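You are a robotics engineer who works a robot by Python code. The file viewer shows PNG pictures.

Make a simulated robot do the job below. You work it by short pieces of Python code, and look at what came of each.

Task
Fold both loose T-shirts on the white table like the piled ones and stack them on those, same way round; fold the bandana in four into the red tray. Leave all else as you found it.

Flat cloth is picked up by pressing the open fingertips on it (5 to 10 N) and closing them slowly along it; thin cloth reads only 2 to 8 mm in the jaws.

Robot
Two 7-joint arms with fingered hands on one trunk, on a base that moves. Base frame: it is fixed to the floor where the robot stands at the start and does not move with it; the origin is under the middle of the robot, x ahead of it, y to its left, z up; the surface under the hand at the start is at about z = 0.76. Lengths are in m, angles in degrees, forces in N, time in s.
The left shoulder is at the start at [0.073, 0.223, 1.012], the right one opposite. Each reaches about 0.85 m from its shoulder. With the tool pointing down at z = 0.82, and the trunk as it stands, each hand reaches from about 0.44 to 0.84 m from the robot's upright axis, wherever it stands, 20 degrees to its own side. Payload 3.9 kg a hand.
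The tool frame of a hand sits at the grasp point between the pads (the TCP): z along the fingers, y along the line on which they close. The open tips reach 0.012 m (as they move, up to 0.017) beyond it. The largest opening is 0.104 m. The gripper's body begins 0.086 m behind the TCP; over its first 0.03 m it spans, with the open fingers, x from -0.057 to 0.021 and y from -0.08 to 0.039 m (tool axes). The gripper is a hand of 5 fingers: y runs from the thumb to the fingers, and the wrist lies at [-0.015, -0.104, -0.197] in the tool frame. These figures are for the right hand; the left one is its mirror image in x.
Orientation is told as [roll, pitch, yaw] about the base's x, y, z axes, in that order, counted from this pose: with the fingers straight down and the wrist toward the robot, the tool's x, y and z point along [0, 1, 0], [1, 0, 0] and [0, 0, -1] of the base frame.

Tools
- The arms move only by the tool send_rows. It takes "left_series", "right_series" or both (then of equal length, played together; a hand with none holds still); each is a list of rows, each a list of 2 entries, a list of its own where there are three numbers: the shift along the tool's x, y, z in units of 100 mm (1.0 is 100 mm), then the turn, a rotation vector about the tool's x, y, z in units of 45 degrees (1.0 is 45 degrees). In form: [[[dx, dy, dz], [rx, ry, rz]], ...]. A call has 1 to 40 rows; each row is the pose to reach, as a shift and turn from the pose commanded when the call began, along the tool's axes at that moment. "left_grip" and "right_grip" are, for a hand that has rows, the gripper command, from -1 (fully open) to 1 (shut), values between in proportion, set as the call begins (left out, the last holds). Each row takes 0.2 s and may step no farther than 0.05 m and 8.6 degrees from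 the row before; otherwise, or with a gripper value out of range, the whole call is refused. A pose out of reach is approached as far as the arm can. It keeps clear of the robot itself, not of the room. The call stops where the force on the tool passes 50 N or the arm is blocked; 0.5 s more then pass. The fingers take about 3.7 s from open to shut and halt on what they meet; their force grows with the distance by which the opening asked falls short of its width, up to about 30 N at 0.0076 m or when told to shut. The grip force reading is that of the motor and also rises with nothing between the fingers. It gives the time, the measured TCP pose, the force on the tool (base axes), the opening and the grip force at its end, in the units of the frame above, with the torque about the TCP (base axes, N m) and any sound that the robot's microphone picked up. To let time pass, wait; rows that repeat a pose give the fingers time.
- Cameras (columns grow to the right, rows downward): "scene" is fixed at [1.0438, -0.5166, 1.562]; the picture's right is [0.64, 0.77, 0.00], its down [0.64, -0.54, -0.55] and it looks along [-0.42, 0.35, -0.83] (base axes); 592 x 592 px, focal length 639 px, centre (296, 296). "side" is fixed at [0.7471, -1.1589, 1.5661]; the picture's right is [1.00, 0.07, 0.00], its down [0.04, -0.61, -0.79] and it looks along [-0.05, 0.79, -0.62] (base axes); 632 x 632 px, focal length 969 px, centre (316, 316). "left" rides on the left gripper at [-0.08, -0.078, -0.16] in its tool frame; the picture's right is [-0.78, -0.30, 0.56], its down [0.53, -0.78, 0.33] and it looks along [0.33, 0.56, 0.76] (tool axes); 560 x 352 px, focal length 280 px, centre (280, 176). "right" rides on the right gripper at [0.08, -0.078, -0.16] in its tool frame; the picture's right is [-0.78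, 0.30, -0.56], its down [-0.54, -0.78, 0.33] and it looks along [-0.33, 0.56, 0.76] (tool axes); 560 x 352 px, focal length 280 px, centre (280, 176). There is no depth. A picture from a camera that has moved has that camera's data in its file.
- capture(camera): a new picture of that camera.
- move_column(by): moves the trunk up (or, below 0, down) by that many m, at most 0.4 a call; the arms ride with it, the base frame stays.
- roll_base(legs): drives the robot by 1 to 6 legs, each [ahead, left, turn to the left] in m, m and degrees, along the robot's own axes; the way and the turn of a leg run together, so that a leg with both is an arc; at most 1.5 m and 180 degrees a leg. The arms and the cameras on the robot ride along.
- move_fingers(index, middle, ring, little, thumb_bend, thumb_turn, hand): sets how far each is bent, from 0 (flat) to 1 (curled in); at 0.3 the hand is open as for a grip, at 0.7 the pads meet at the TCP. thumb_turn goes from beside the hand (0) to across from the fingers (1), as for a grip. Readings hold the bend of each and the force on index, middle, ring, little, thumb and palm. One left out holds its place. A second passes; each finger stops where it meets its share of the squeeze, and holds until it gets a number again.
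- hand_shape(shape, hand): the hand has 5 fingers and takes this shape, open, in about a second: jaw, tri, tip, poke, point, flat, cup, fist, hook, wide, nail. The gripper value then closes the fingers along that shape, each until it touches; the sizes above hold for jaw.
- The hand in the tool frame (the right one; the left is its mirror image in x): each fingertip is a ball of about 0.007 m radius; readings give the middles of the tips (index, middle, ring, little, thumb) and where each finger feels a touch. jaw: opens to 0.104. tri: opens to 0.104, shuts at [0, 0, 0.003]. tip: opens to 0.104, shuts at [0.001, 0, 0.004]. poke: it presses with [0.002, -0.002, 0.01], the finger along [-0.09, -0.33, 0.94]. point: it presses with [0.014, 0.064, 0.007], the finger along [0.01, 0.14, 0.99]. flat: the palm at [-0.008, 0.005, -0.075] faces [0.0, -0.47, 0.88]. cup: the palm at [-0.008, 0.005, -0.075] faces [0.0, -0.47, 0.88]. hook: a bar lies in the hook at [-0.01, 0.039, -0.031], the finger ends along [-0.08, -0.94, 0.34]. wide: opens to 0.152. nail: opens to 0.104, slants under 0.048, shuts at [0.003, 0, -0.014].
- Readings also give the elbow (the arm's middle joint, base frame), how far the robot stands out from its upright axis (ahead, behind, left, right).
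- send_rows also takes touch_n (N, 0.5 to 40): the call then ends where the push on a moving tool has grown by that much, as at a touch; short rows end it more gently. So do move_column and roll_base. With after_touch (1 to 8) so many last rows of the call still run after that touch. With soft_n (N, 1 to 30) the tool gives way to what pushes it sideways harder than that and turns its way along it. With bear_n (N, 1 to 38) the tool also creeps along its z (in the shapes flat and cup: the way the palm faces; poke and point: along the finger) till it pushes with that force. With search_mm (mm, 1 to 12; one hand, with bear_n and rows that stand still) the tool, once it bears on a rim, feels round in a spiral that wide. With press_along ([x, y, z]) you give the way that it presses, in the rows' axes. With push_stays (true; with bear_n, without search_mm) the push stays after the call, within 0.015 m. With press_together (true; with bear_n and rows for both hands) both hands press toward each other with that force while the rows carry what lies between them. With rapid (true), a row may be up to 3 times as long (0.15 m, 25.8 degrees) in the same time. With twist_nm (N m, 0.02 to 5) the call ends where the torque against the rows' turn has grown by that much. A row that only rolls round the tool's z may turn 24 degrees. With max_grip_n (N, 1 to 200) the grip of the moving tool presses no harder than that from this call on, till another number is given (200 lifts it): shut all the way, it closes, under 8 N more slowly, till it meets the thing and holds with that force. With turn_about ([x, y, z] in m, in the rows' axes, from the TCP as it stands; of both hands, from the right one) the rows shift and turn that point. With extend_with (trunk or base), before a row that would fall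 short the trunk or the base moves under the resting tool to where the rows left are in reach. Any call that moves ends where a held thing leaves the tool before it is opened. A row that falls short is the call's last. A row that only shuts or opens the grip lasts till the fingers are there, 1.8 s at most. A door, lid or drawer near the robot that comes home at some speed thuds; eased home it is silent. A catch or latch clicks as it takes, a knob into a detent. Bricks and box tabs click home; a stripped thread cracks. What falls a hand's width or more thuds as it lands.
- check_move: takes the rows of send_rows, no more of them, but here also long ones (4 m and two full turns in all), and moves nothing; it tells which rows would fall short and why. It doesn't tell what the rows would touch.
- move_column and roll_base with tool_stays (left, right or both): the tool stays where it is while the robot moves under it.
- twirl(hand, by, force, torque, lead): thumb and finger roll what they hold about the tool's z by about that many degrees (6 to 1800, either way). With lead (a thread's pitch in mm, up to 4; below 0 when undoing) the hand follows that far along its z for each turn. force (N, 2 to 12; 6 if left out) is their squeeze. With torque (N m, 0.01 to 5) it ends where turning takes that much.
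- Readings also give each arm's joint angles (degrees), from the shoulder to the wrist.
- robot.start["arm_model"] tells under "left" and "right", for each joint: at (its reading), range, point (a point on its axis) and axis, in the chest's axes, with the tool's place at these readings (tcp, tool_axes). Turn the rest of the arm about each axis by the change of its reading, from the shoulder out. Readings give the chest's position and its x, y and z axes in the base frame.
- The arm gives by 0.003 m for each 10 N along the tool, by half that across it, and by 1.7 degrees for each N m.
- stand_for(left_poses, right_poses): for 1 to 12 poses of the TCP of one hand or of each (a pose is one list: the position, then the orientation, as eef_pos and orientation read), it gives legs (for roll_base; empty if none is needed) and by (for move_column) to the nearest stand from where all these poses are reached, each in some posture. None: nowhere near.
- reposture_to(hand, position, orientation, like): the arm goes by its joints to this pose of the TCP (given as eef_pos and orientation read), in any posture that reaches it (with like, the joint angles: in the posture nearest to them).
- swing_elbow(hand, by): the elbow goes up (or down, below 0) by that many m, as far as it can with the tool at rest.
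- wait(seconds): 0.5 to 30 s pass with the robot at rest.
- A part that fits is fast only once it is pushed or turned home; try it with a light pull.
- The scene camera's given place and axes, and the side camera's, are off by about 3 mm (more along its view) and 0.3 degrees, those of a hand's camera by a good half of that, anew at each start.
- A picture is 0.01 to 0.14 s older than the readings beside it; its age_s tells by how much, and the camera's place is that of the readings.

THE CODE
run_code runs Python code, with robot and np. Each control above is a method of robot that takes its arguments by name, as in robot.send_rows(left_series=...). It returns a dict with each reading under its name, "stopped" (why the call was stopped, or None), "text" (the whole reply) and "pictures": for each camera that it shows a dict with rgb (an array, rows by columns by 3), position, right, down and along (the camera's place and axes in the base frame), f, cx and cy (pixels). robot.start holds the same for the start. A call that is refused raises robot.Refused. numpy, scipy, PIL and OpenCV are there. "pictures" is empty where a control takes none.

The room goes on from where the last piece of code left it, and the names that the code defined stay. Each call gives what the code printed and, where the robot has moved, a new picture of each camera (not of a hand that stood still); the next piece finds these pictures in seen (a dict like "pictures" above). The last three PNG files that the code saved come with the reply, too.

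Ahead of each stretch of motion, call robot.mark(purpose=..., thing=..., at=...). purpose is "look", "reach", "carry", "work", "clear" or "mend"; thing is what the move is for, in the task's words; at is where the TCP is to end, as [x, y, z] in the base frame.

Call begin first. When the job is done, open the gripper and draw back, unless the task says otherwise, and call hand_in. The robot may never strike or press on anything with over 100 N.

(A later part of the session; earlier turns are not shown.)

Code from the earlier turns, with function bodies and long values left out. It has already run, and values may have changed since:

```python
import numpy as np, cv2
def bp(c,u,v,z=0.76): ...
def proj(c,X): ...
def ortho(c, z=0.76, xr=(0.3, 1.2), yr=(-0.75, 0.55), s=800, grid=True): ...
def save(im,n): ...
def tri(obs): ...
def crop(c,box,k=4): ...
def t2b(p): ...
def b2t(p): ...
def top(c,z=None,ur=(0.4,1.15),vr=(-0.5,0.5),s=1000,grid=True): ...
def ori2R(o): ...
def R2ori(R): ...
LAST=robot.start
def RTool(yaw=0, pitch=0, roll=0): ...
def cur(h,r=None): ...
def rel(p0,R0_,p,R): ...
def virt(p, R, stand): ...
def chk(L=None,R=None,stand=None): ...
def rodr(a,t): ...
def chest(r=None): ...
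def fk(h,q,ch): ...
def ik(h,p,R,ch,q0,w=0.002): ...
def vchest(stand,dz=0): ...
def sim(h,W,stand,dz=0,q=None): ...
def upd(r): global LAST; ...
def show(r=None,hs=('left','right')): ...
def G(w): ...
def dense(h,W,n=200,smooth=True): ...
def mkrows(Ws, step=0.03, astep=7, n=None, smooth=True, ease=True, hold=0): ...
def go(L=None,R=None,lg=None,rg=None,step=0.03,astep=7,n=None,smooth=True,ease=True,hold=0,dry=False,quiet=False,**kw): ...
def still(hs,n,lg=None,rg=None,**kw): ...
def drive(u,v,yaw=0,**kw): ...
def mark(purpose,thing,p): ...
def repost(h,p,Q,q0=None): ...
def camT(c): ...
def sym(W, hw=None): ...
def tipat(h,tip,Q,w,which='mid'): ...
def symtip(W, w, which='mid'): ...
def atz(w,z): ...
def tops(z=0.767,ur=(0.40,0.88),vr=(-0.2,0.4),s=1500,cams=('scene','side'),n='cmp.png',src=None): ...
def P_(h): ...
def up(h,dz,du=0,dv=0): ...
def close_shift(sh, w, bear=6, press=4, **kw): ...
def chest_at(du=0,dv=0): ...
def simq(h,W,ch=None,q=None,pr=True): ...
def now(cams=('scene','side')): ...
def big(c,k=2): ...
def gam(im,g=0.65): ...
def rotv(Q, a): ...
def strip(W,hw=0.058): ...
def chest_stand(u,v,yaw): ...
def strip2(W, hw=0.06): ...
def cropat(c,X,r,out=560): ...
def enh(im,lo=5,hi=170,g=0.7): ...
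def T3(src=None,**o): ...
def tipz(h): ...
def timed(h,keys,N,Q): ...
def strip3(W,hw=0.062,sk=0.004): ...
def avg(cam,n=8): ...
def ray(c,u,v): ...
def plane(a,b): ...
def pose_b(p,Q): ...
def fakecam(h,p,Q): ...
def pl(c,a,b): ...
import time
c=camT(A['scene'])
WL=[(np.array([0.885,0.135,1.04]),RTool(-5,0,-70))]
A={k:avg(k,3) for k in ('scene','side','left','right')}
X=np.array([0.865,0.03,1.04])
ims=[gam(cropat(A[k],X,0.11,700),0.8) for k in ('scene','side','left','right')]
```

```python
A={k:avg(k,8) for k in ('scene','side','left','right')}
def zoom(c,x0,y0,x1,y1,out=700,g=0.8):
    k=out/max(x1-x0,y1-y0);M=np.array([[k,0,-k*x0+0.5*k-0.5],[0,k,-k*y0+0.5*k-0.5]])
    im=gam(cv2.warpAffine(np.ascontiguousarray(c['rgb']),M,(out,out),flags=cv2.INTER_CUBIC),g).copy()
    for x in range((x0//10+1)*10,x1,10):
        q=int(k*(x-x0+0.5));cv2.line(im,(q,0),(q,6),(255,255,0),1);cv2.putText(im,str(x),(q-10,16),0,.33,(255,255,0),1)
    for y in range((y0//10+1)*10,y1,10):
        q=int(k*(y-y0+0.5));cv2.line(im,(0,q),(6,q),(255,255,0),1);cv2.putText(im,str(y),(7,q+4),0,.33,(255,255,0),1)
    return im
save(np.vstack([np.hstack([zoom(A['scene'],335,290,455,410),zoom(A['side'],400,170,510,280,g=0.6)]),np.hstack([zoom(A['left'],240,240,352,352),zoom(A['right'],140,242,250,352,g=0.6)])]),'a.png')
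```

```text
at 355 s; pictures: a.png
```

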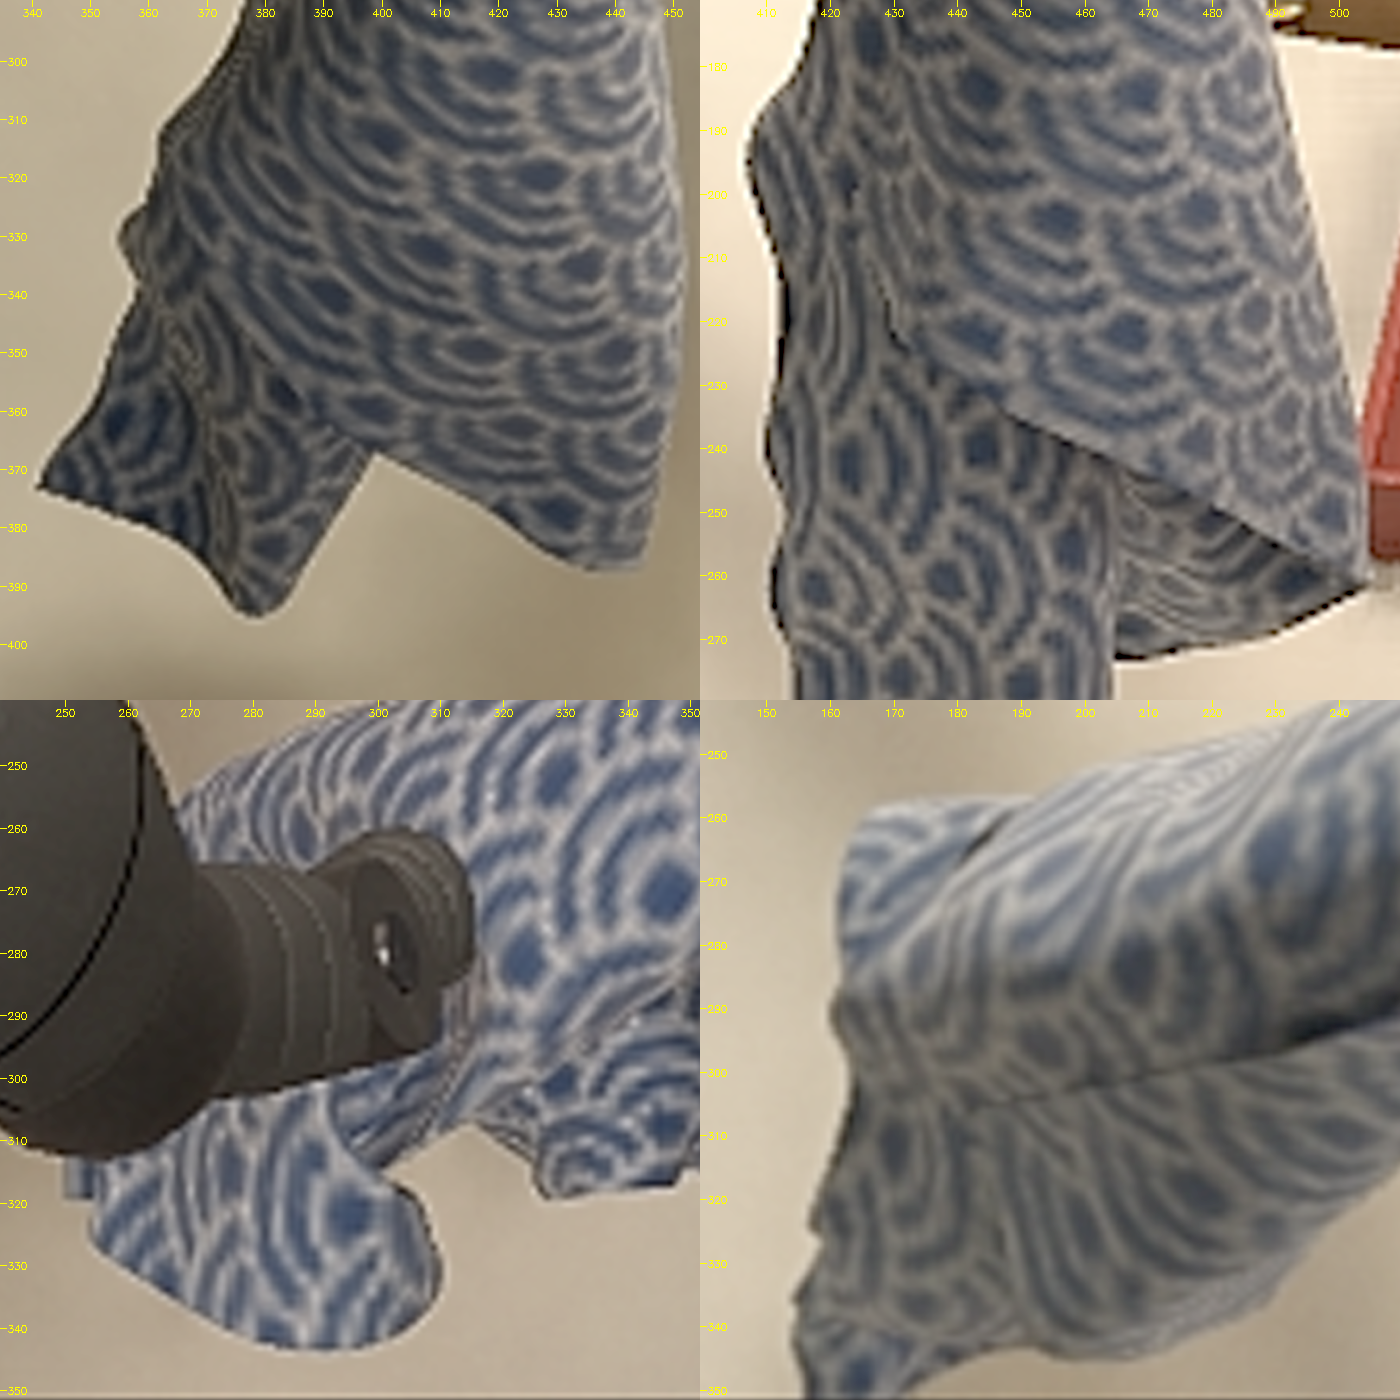

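```python
QD=RTool(-44,0,-76);pD=np.array([0.863,0.042,1.047]);zt=b2t(QD.apply([0,0,1]));print(zt,b2t(QD.apply([0,1,0])))
WL=[(pD-0.055*zt,RTool(-40,0,-75)),(pD,QD)]
_=simq('left',WL)
mark('reach','bandana: hanging corner',pD)
go(L=WL,lg=G(0.028),step=0.014,astep=6)
S=now(['scene','side','left','right'])
ims=[gam(cropat(S[k],pD,0.06,700),0.75) for k in ('scene','side','left','right')]
save(np.vstack([np.hstack(ims[:2]),np.hstack(ims[2:])]),'a.png')
```

```text
[-0.67402405 -0.69797233 -0.2419219 ] [ 0.7193398  -0.69465837  0.        ]
left [0.9  0.08 1.06] [ 79  22 -40  52 122 -82  13] err 0.000 0.0 elbow [0.66 0.36 1.01] wrist [0.94 0.3  1.1 ]
left [0.863 0.042 1.047] [ 72  20 -35  62 118 -81  18] err 0.000 0.0 elbow [0.65 0.34 0.97] wrist [0.92 0.25 1.08]
t 358.2 stopped None base [0.319 0.024] -0.2 chest z 1.0955
  left [0.8639 0.0408 1.0469] ori [-76.2   0.  -43.7] F [ 0.1 -0.2  0. ] w 0.0269 gf 0.1 ff [0.0, 0.0, 0.0, 0.0, 0.0, 0.0] q [ 78  26 -53  63 134 -73  12]
  > left joints allow a turn about the tool's z of: [60.0, -90.0]
at 358 s; pictures: scene, left, side, a.png
```

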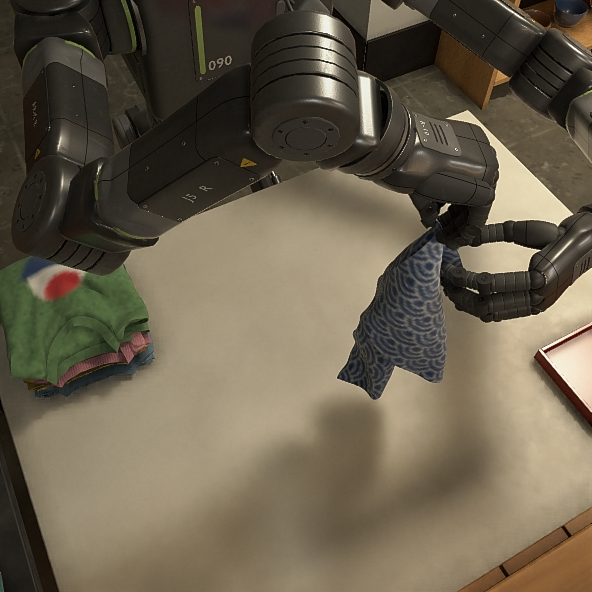

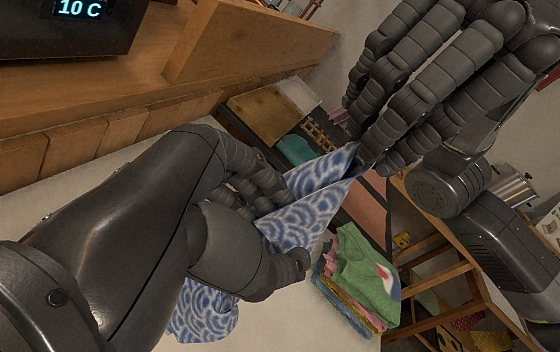

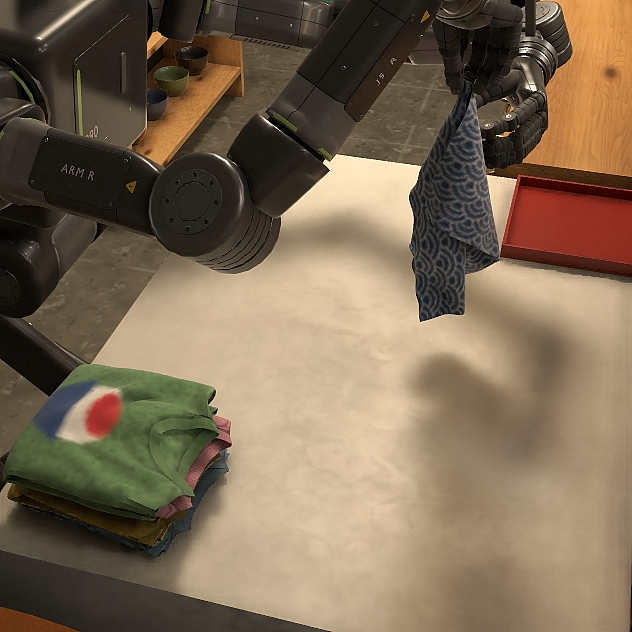

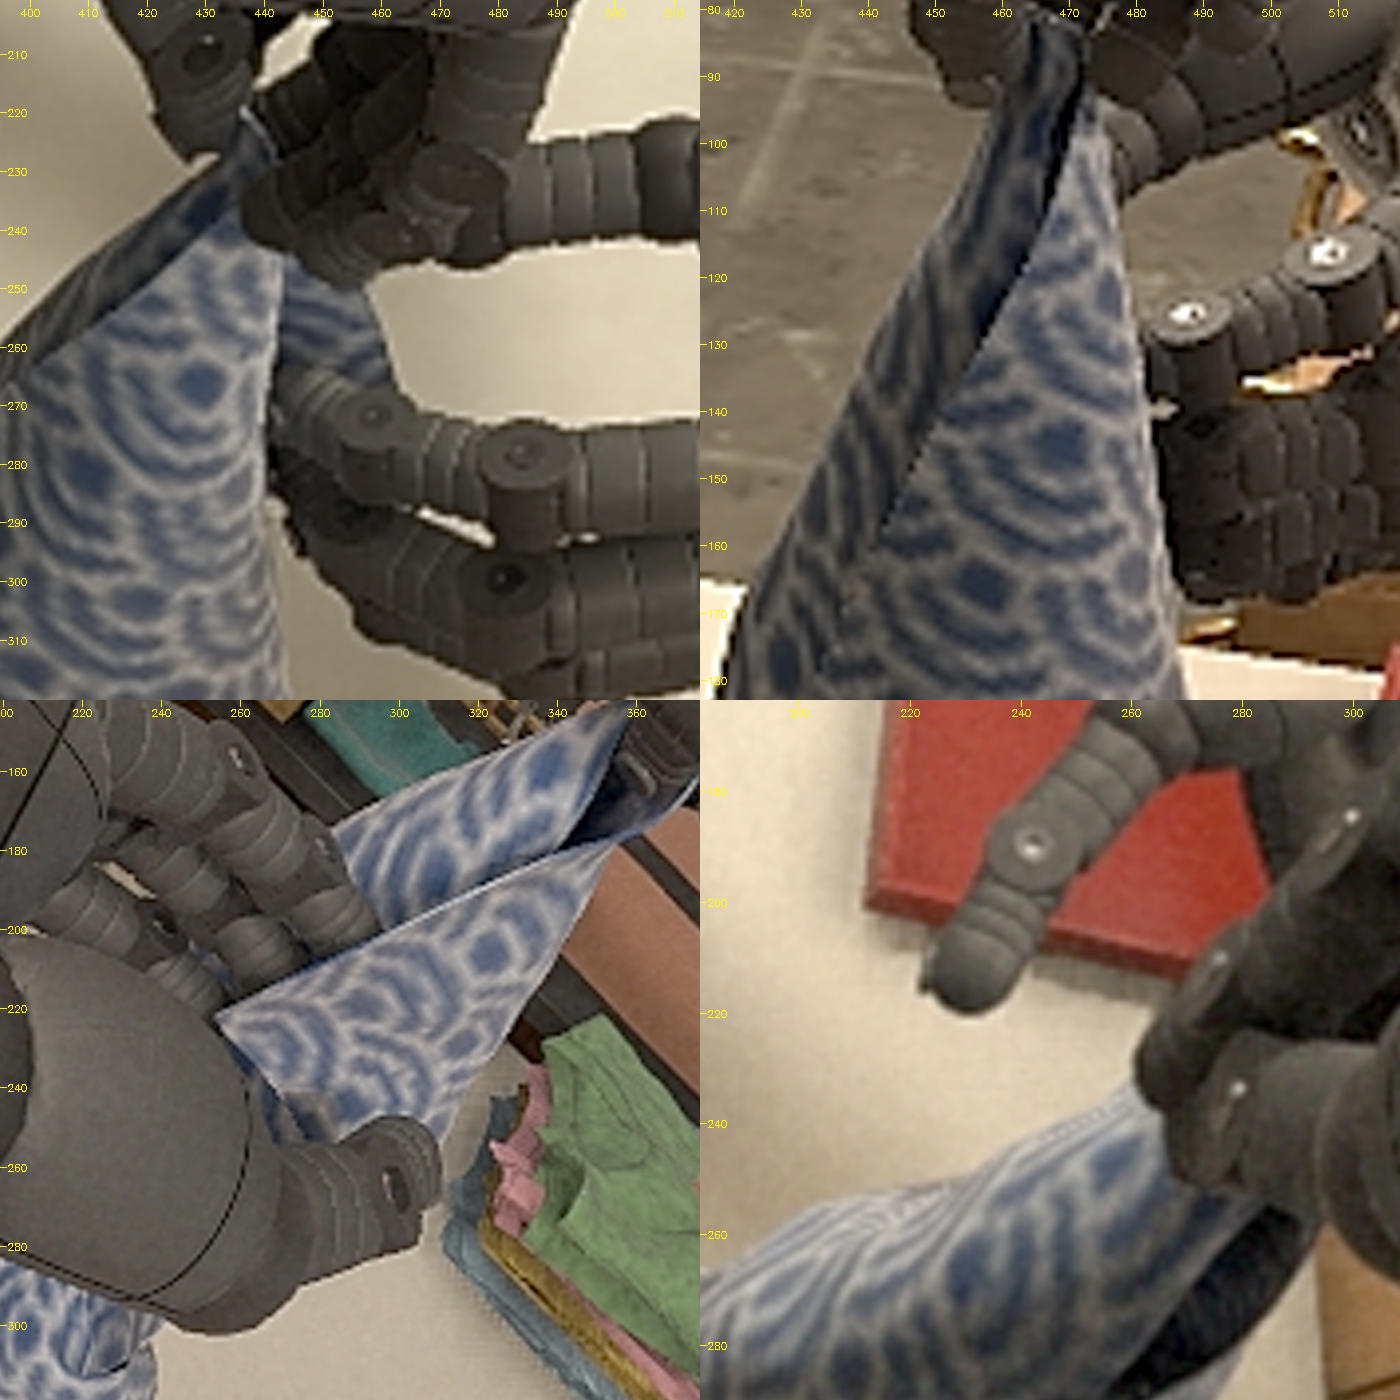

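```python
still(['left'],1,lg=1,max_grip_n=14)
mark('carry','bandana: raise it for the hand-over',[0.85,0.06,1.16])
dd=np.array([-0.02,0.02,0.115])
WL=[(P_('left')+dd,cur('left')[1])];WR=[(P_('right')+dd,cur('right')[1])]
_=simq('left',WL);_=simq('right',WR)
go(L=WL,R=WR,step=0.02)
S=now(['scene','side','left','right'])
ims=[gam(cropat(S[k],P_('left'),0.07,600),0.75) for k in ('left','right')]
save(np.hstack(ims),'a.png');print(LAST['left_fingertips'])
```

```text
t 361.9 stopped None base [0.319 0.024] -0.2 chest z 1.0955
  left [0.8639 0.0409 1.0471] ori [-76.2   0.  -43.7] F [ 0.1 -0.5  0.5] w 0.0 gf 12.2 ff [0.0, 0.1, 0.0, 0.0, 0.0, 0.1] q [ 78  26 -53  63 134 -73  12]
  > left joints allow a turn about the tool's z of: [60.0, -90.0]
left [0.844 0.061 1.162] [ 83  24 -37  66 124 -81  29] err 0.000 0.0 elbow [0.66 0.37 1.03] wrist [0.9  0.27 1.19]
right [0.83  0.03  1.235] [118  14 -59  58 110 -89 -14] err 0.000 0.0 elbow [ 0.66 -0.27  1.22] wrist [ 0.82 -0.1   1.41]
t 364.2 stopped None base [0.319 0.024] -0.2 chest z 1.0995
  left [0.8441 0.061  1.1626] ori [-76.2   0.1 -43.6] F [-0.  -0.4  1. ] w 0.0 gf 14.1 ff [0.0, 0.1, 0.1, 0.0, 0.0, 0.0] q [ 88  30 -52  66 137 -75  24]
  right [0.8301 0.0299 1.2349] ori [ 5.  -7.9 72.4] F [ 0.7  0.7 -1.6] w 0.0 gf 15.9 ff [0.0, 0.1, 0.1, 0.0, 0.1, 0.0] q [111  10 -44  59  96 -97 -12]
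  > left joints allow a turn about the tool's z of: [80.0, -80.0]
  > right joints allow a turn about the tool's z of: [130.0, -40.0]
[[-0.0033, 0.0064, 0.0047], [0.011, 0.0021, 0.0045], [0.0279, -0.0004, 0.0006], [0.0422, 0.0021, -0.0131], [0.0024, -0.0074, 0.0041]]
at 364 s; pictures: scene, right, left, side, a.png
```

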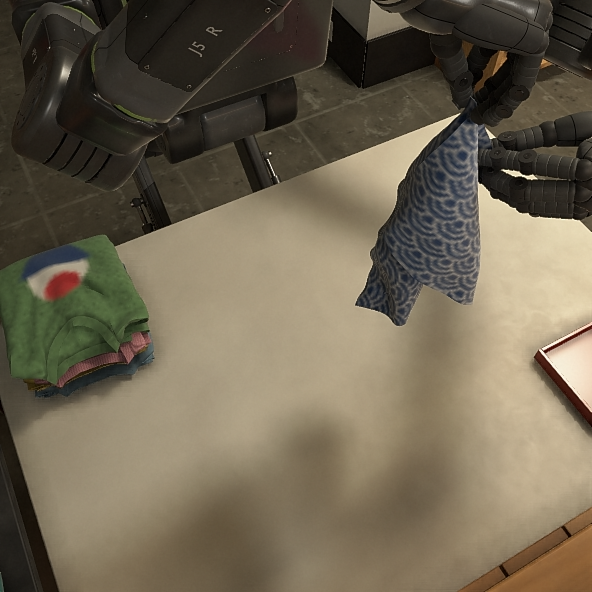

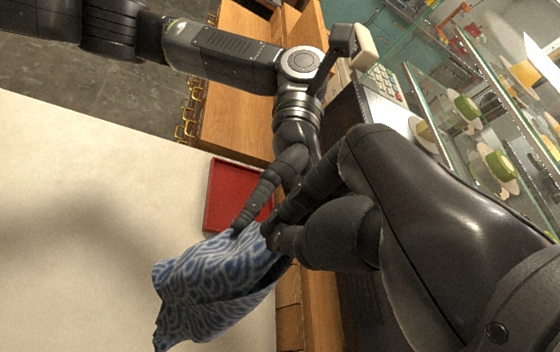

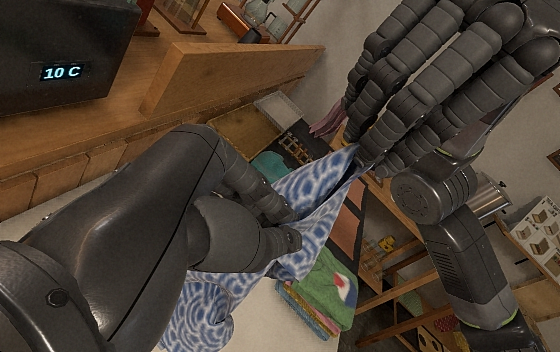

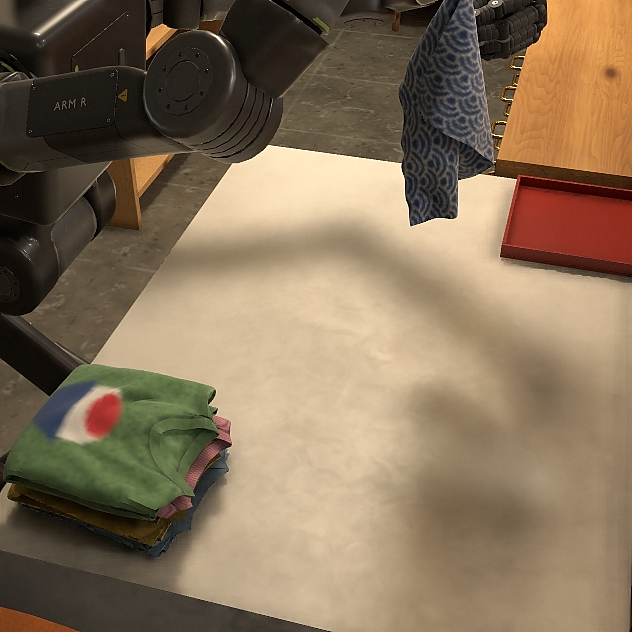

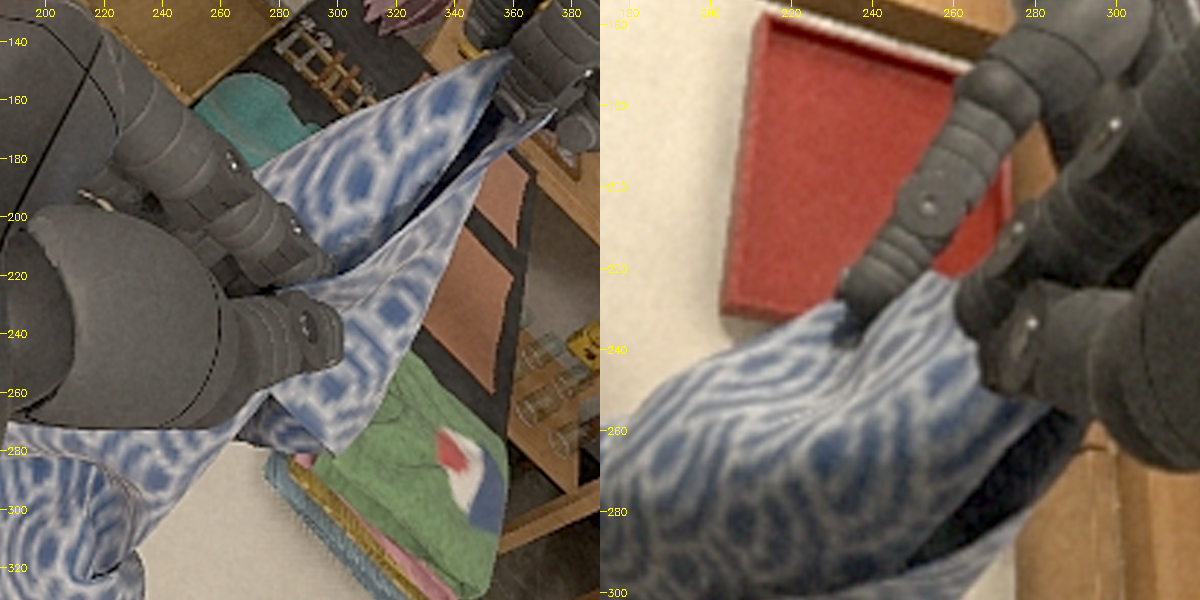

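```python
WL=[(np.array([0.845,0.085,1.18]),RTool(-36,2,-62)),(np.array([0.845,0.11,1.215]),RTool(-22,5,-38)),(np.array([0.845,0.11,1.225]),RTool(-12,6,-20))]
WR=[(np.array([0.83,-0.03,1.245]),RTool(62,8,15)),(np.array([0.835,-0.11,1.16]),RTool(35,4,40)),(np.array([0.84,-0.11,1.05]),RTool(12,0,62))]
_=simq('left',WL);_=simq('right',WR)
mark('clear','bandana: hand it over to the left hand',WR[-1][0])
still(['right'],1,rg=G(0.03))
go(L=WL,R=WR,rg=G(0.04),step=0.022,astep=6,hold=4)
time.sleep(2)
A={k:avg(k,3) for k in ('scene','side','left','right')}
X=np.array([0.845,0.10,1.03])
ims=[gam(cropat(A[k],X,0.22,700),0.8) for k in ('scene','side','left','right')]
save(np.vstack([np.hstack(ims[:2]),np.hstack(ims[2:])]),'a.png')
```

```text
left [0.845 0.085 1.18 ] [ 90  32 -44  73 119 -77  30] err 0.000 0.0 elbow [0.65 0.41 1.08] wrist [0.86 0.29 1.26]
left [0.845 0.11  1.215] [106  39 -55  83 103 -77  41] err 0.000 0.0 elbow [0.62 0.44 1.15] wrist [0.79 0.28 1.35]
left [0.845 0.11  1.225] [122  37 -71  87  93 -81  51] err 0.000 0.0 elbow [0.61 0.42 1.22] wrist [0.74 0.22 1.39]
right [ 0.83  -0.03   1.245] [117  22 -60  60 115 -91  -6] err 0.000 0.0 elbow [ 0.65 -0.31  1.21] wrist [ 0.83 -0.18  1.42]
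right [ 0.835 -0.11   1.16 ] [ 99  43 -56  80 117 -79  20] err 0.000 0.0 elbow [ 0.61 -0.42  1.12] wrist [ 0.82 -0.29  1.29]
right [ 0.84 -0.11  1.05] [ 72  57 -51 101 110 -48  42] err 0.000 0.0 elbow [ 0.54 -0.47  1.03] wrist [ 0.78 -0.31  1.13]
t 365.2 stopped None base [0.319 0.024] -0.2 chest z 1.0996
  right [0.8301 0.0299 1.2352] ori [ 4.9 -7.9 72.4] F [ 0.7  0.  -0.5] w 0.0291 gf 0.2 ff [0.0, 0.0, 0.1, 0.1, 0.0, 0.0] q [111  10 -44  59  96 -97 -12]
  > right joints allow a turn about the tool's z of: [130.0, -40.0]
t 370.0 stopped None base [0.319 0.024] -0.2 chest z 1.0961
  left [0.8449 0.1101 1.2246] ori [-20.2  -5.8 -12.2] F [-0.4 -0.2 -0.1] w 0.0 gf 13.9 ff [0.0, 0.1, 0.1, 0.0, 0.0, 0.0] q [123  37 -71  87  94 -81  50]
  right [ 0.8395 -0.1099  1.0496] ori [62.2 -0.1 12.2] F [ 1.3  1.5 -0.9] w 0.0386 gf 0.1 ff [0.1, 0.0, 0.0, 0.0, 0.1, 0.0] q [ 63  51 -36 102 102 -56  46]
  > left joints allow a turn about the tool's z of: [110.0, -100.0]
  > right joints allow a turn about the tool's z of: [140.0, -120.0]
at 372 s; pictures: scene, right, left, side, a.png
```

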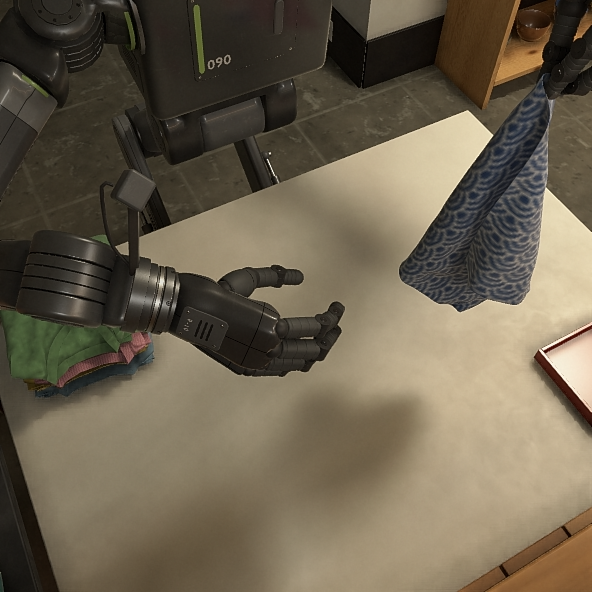

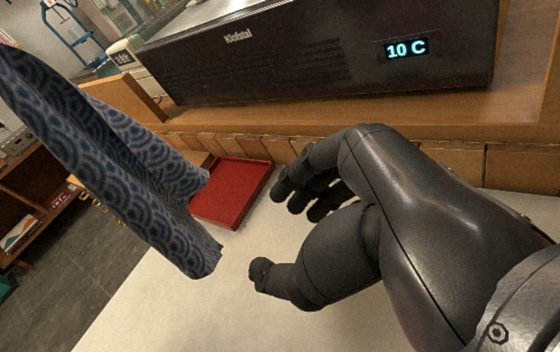

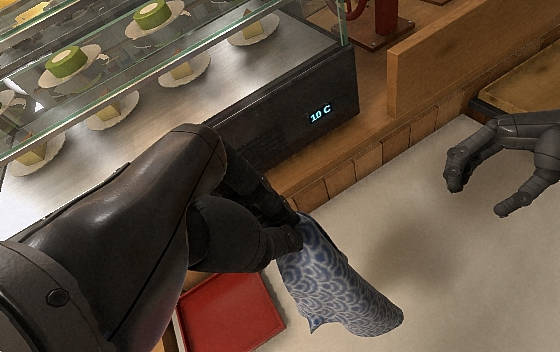

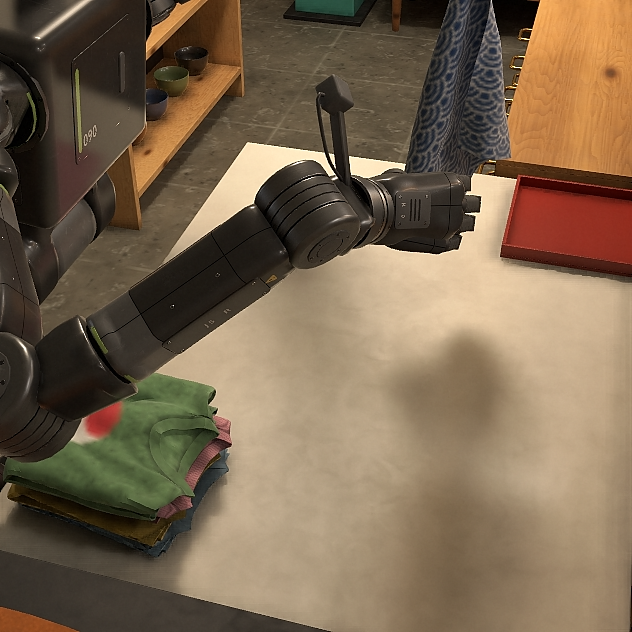

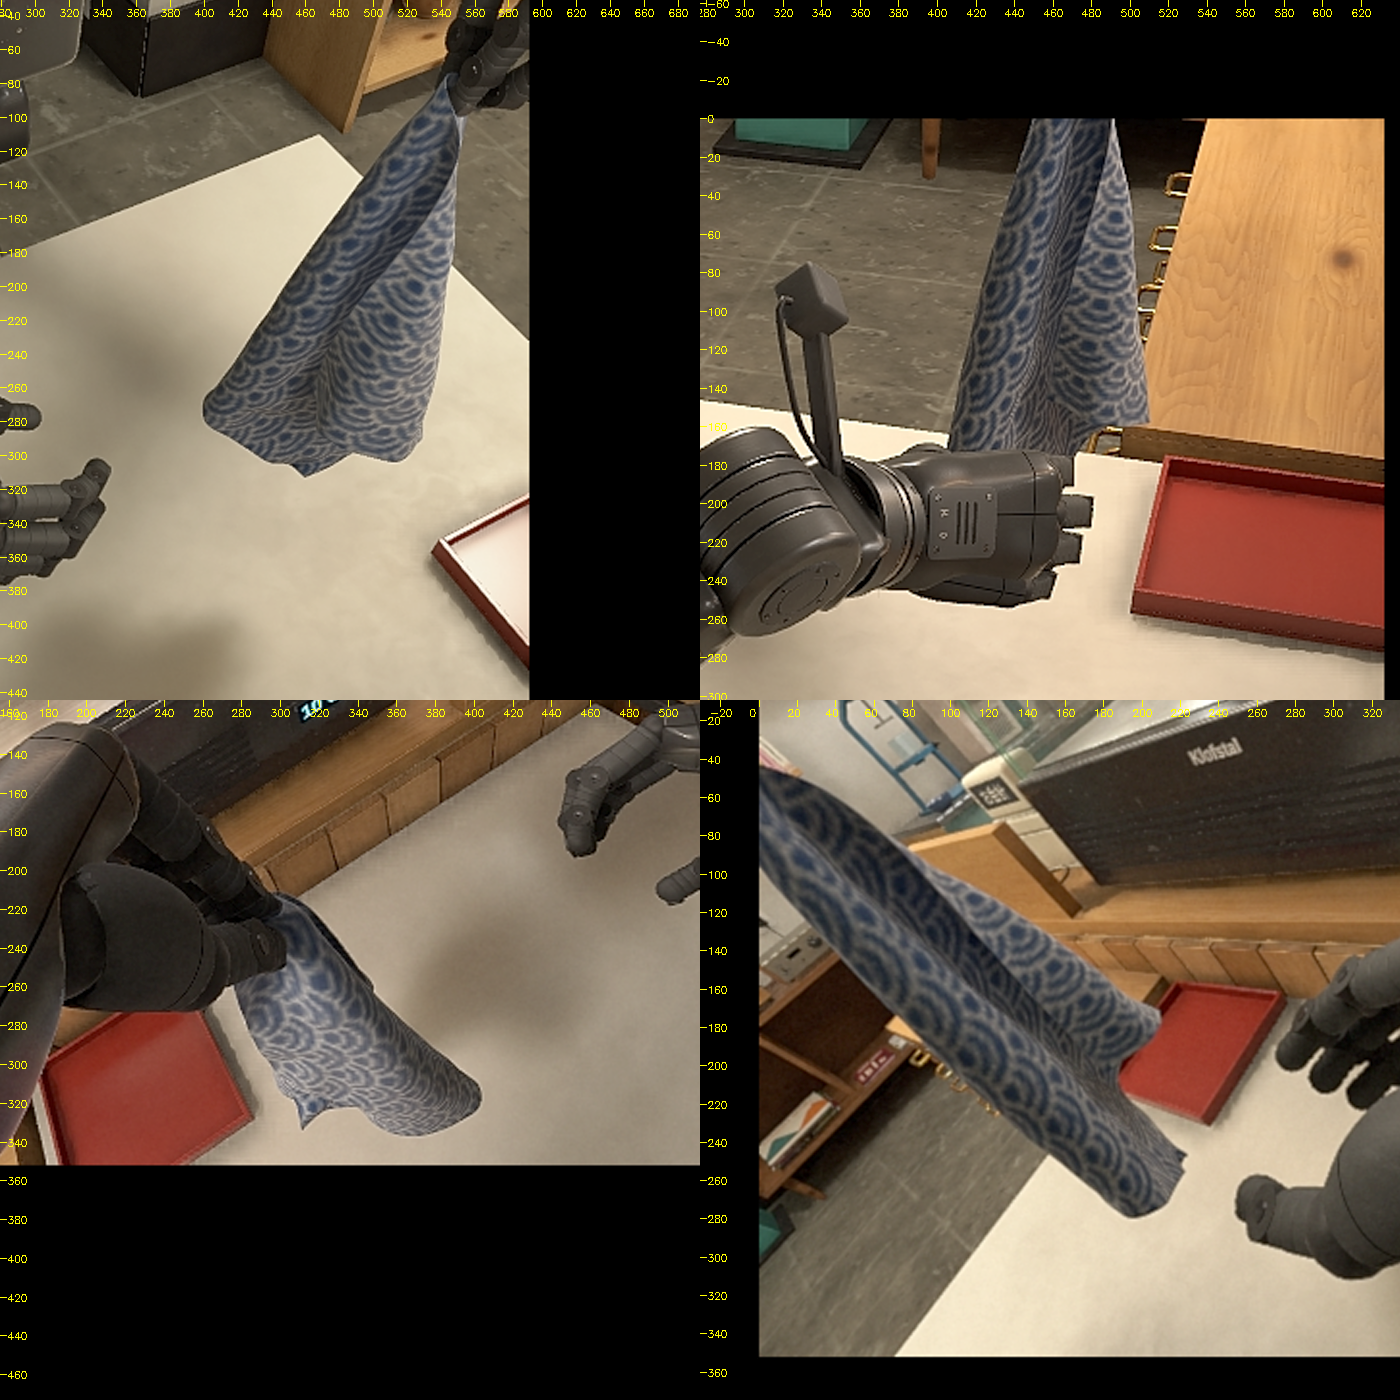

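```python
A={k:avg(k,8) for k in ('scene','side','left','right')}
save(np.vstack([np.hstack([zoom(A['scene'],395,180,545,330,750),zoom(A['side'],400,60,520,180,750,g=0.6)]),np.hstack([zoom(A['left'],270,212,410,352,750,g=0.7),zoom(A['right'],90,130,240,280,750,g=0.6)])]),'a.png')
```

```text
at 375 s; pictures: a.png
```

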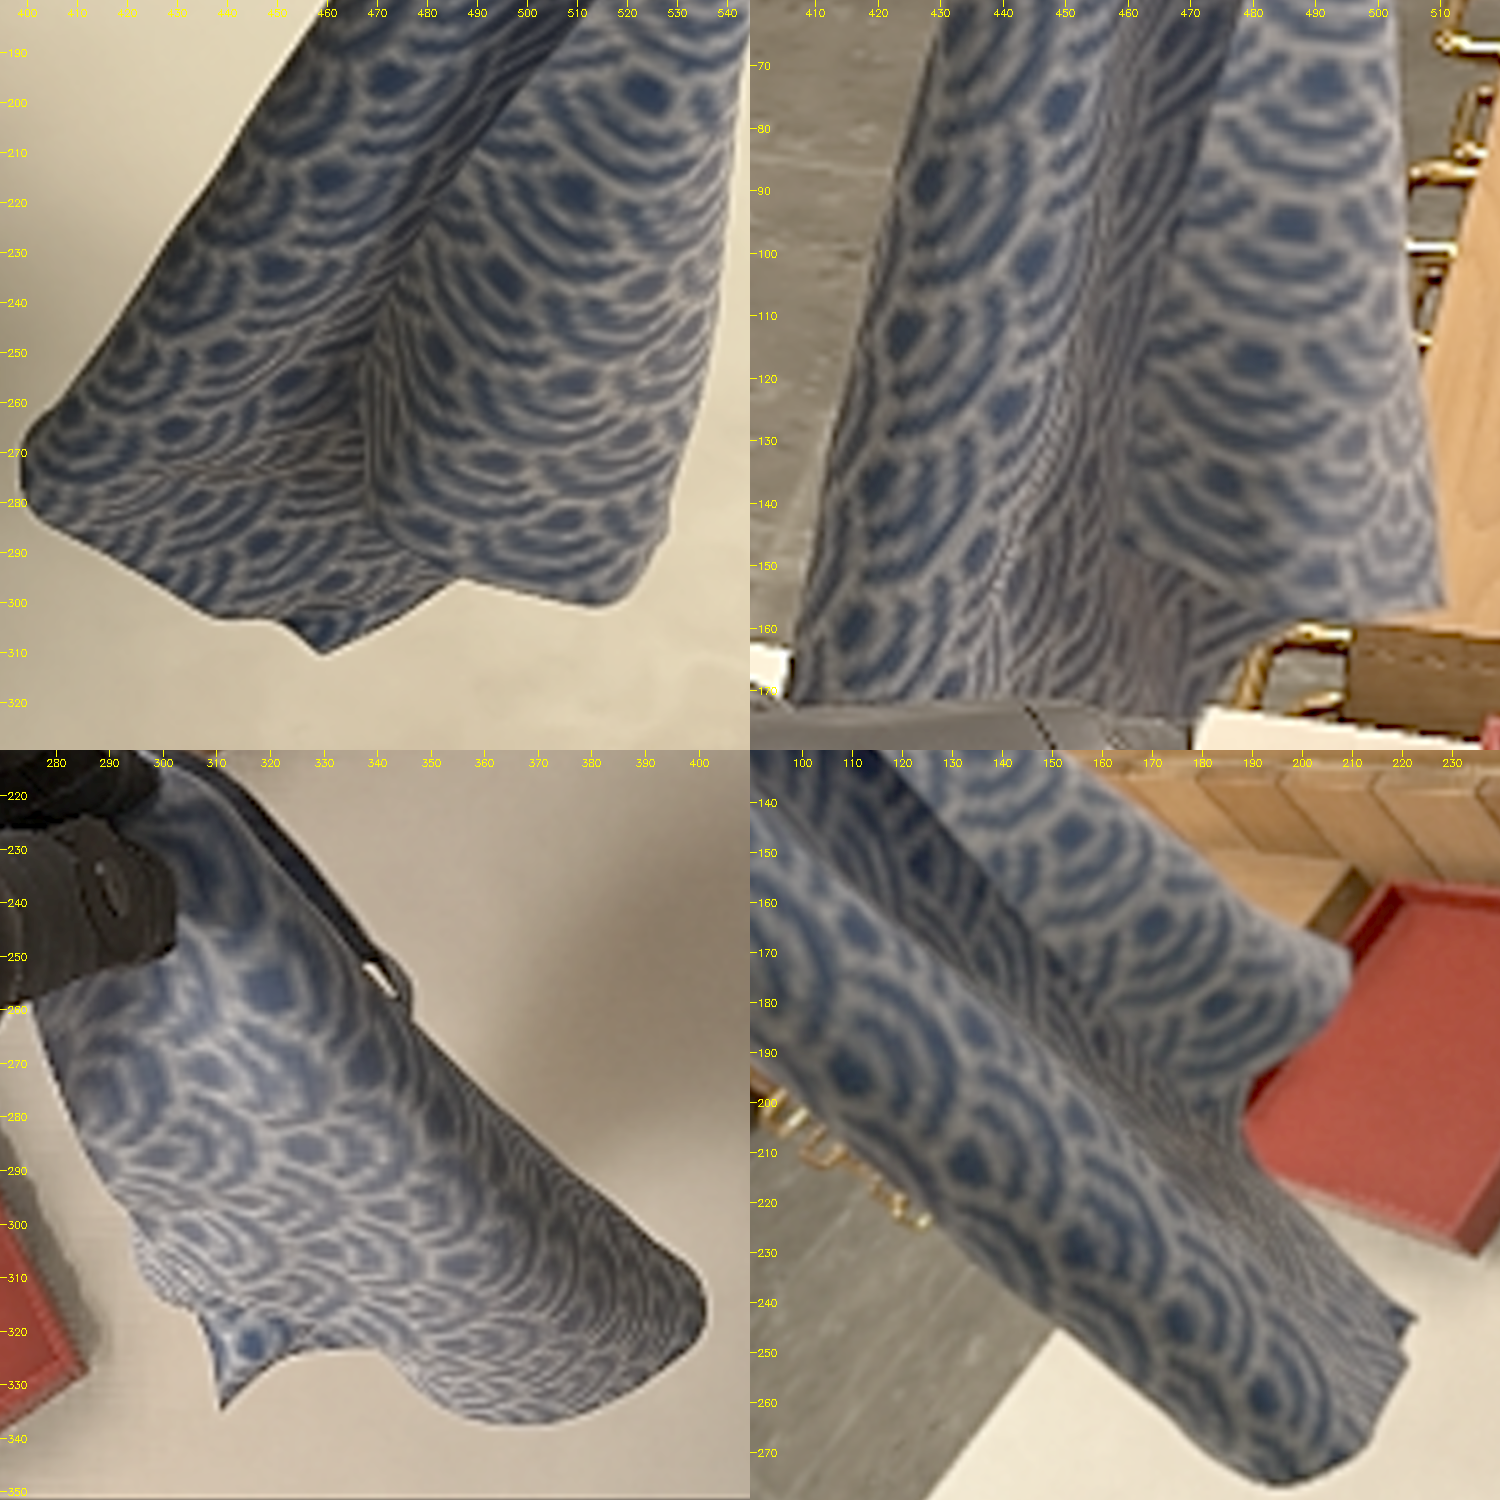

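```python
print('B tip');T3(A,scene=(459,310),right=(222,243))
print('near lobe');T3(A,scene=(399,275),right=(198,276),left=(400,318))
print('A flap')
T3(A,scene=(525,293),side=(510,156),right=(209,174))
T3(A,scene=(505,284),side=(491,152),right=(197,180))
T3(A,scene=(494,273),side=(475,136),right=(183,180))
T3(A,scene=(495,236),side=(481,117),right=(171,164))
T3(A,scene=(471,286),side=(458,146),right=(175,205))
T3(A,scene=(478,226),side=(466,102),right=(148,168))
T3(A,scene=(478,284),side=(468,146))
T3(A,scene=(509,218),side=(487,95),right=(154,145))
c=camT(A['left']);d=ray(c,311,334);g=P_('left')
for t in np.arange(0.36,0.50,0.02):
    X=c['position']+d*t;print(round(t,2),X.round(3),round(np.linalg.norm(X-g),3),[np.round(proj(camT(A[k]),X)) for k in ('scene','side','right')])
for uv in ((346,258),(340,249)):
  d=ray(c,*uv);X=c['position']+d*(0.99-c['position'][2])/d[2];print(uv,X.round(3))
```

```text
B tip
[0.85  0.096 0.893] [[-0.5, 1.4], [-1.3, -0.0]]
near lobe
[0.794 0.041 0.942] [[3.0, -2.3], [2.6, 0.6], [1.6, -0.2]]
A flap
[0.911 0.112 0.984] [[-3.1, 9.3], [-0.4, 0.3], [-7.6, -0.9]]
[0.89  0.099 0.995] [[-1.9, 3.7], [1.6, -0.6], [-3.5, 0.8]]
[0.875 0.088 1.016] [[-2.8, -3.2], [5.5, 2.4], [-2.4, 1.2]]
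[0.872 0.081 1.051] [[-2.2, 13.5], [-0.8, -3.6], [-9.0, 0.9]]
[0.856 0.081 0.998] [[-0.4, -17.1], [4.1, 5.9], [8.2, -2.5]]
[0.854 0.071 1.069] [[-0.1, 4.1], [-0.8, -0.3], [-3.4, -0.3]]
[0.869 0.076 1.005] [[-2.1, -7.6], [5.5, 4.4]]
[0.875 0.087 1.078] [[-2.2, 14.9], [-0.7, -4.5], [-9.5, 1.2]]
0.36 [0.82  0.149 1.043] 0.188 [array([511., 198.]), array([446.,  91.]), array([112., 195.])]
0.38 [0.825 0.151 1.023] 0.207 [array([510., 212.]), array([448., 105.]), array([126., 201.])]
0.4 [0.829 0.153 1.004] 0.226 [array([509., 225.]), array([451., 119.]), array([139., 207.])]
0.42 [0.833 0.155 0.984] 0.245 [array([508., 238.]), array([453., 133.]), array([150., 212.])]
0.44 [0.837 0.157 0.965] 0.264 [array([507., 250.]), array([455., 146.]), array([161., 217.])]
0.46 [0.841 0.159 0.945] 0.284 [array([506., 261.]), array([457., 159.]), array([171., 221.])]
0.48 [0.845 0.161 0.926] 0.303 [array([505., 273.]), array([459., 172.]), array([180., 225.])]
0.5 [0.849 0.164 0.906] 0.323 [array([504., 283.]), array([461., 184.]), array([189., 229.])]
(346, 258) [0.887 0.06  0.99 ]
(340, 249) [0.902 0.059 0.99 ]
at 375 s; pictures: none, as the robot has not moved
```

```python
WL=[(np.array([0.80,0.12,1.24]),RTool(-92,6,0))]
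WR=[(np.array([0.89,-0.03,1.02]),RTool(25,0,68))]
_=simq('left',WL);_=simq('right',WR+[(np.array([0.85,0.11,1.0]),RTool(40,0,72))])
mark('reach','bandana: second corner',[0.85,0.11,1.0])
go(L=WL,R=WR,step=0.02,astep=5.5,hold=4)
time.sleep(2.5)
A={k:avg(k,3) for k in ('scene','side','left','right')}
X=np.array([0.81,0.12,1.03])
ims=[gam(cropat(A[k],X,0.17,700),0.75) for k in ('scene','side','left','right')]
save(np.vstack([np.hstack(ims[:2]),np.hstack(ims[2:])]),'a.png')
```

```text
left [0.8  0.12 1.24] [122  27 -68  60 129 -99 -38] err 0.000 0.0 elbow [0.63 0.38 1.23] wrist [0.82 0.24 1.43]
right [ 0.89 -0.03  1.02] [ 66  29 -36  77 105 -65  27] err 0.000 0.0 elbow [ 0.62 -0.35  0.96] wrist [ 0.88 -0.25  1.08]
right [0.85 0.11 1.  ] [ 67  11 -41  68 106 -67  21] err 0.000 0.0 elbow [ 0.65 -0.25  0.95] wrist [ 0.89 -0.1   1.05]
t 379.6 stopped None base [0.319 0.024] -0.2 chest z 1.0958
  left [0.7999 0.1206 1.2404] ori [  0.2  -5.8 -91.8] F [-0.1 -0.  -0.4] w 0.0 gf 13.9 ff [0.0, 0.0, 0.0, 0.0, 0.0, 0.0] q [ 117   25  -55   61  119 -104  -34]
  right [ 0.8909 -0.0298  1.02  ] ori [67.9  0.3 24.5] F [ 0.6  1.6 -0.6] w 0.0386 gf 0.1 ff [0.0, 0.1, 0.0, 0.0, 0.1, 0.0] q [ 68  31 -39  78 107 -63  28]
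  > left joints allow a turn about the tool's z of: [20.0, -180.0]
  > right joints allow a turn about the tool's z of: [110.0, -80.0]
at 382 s; pictures: scene, right, left, side, a.png
```

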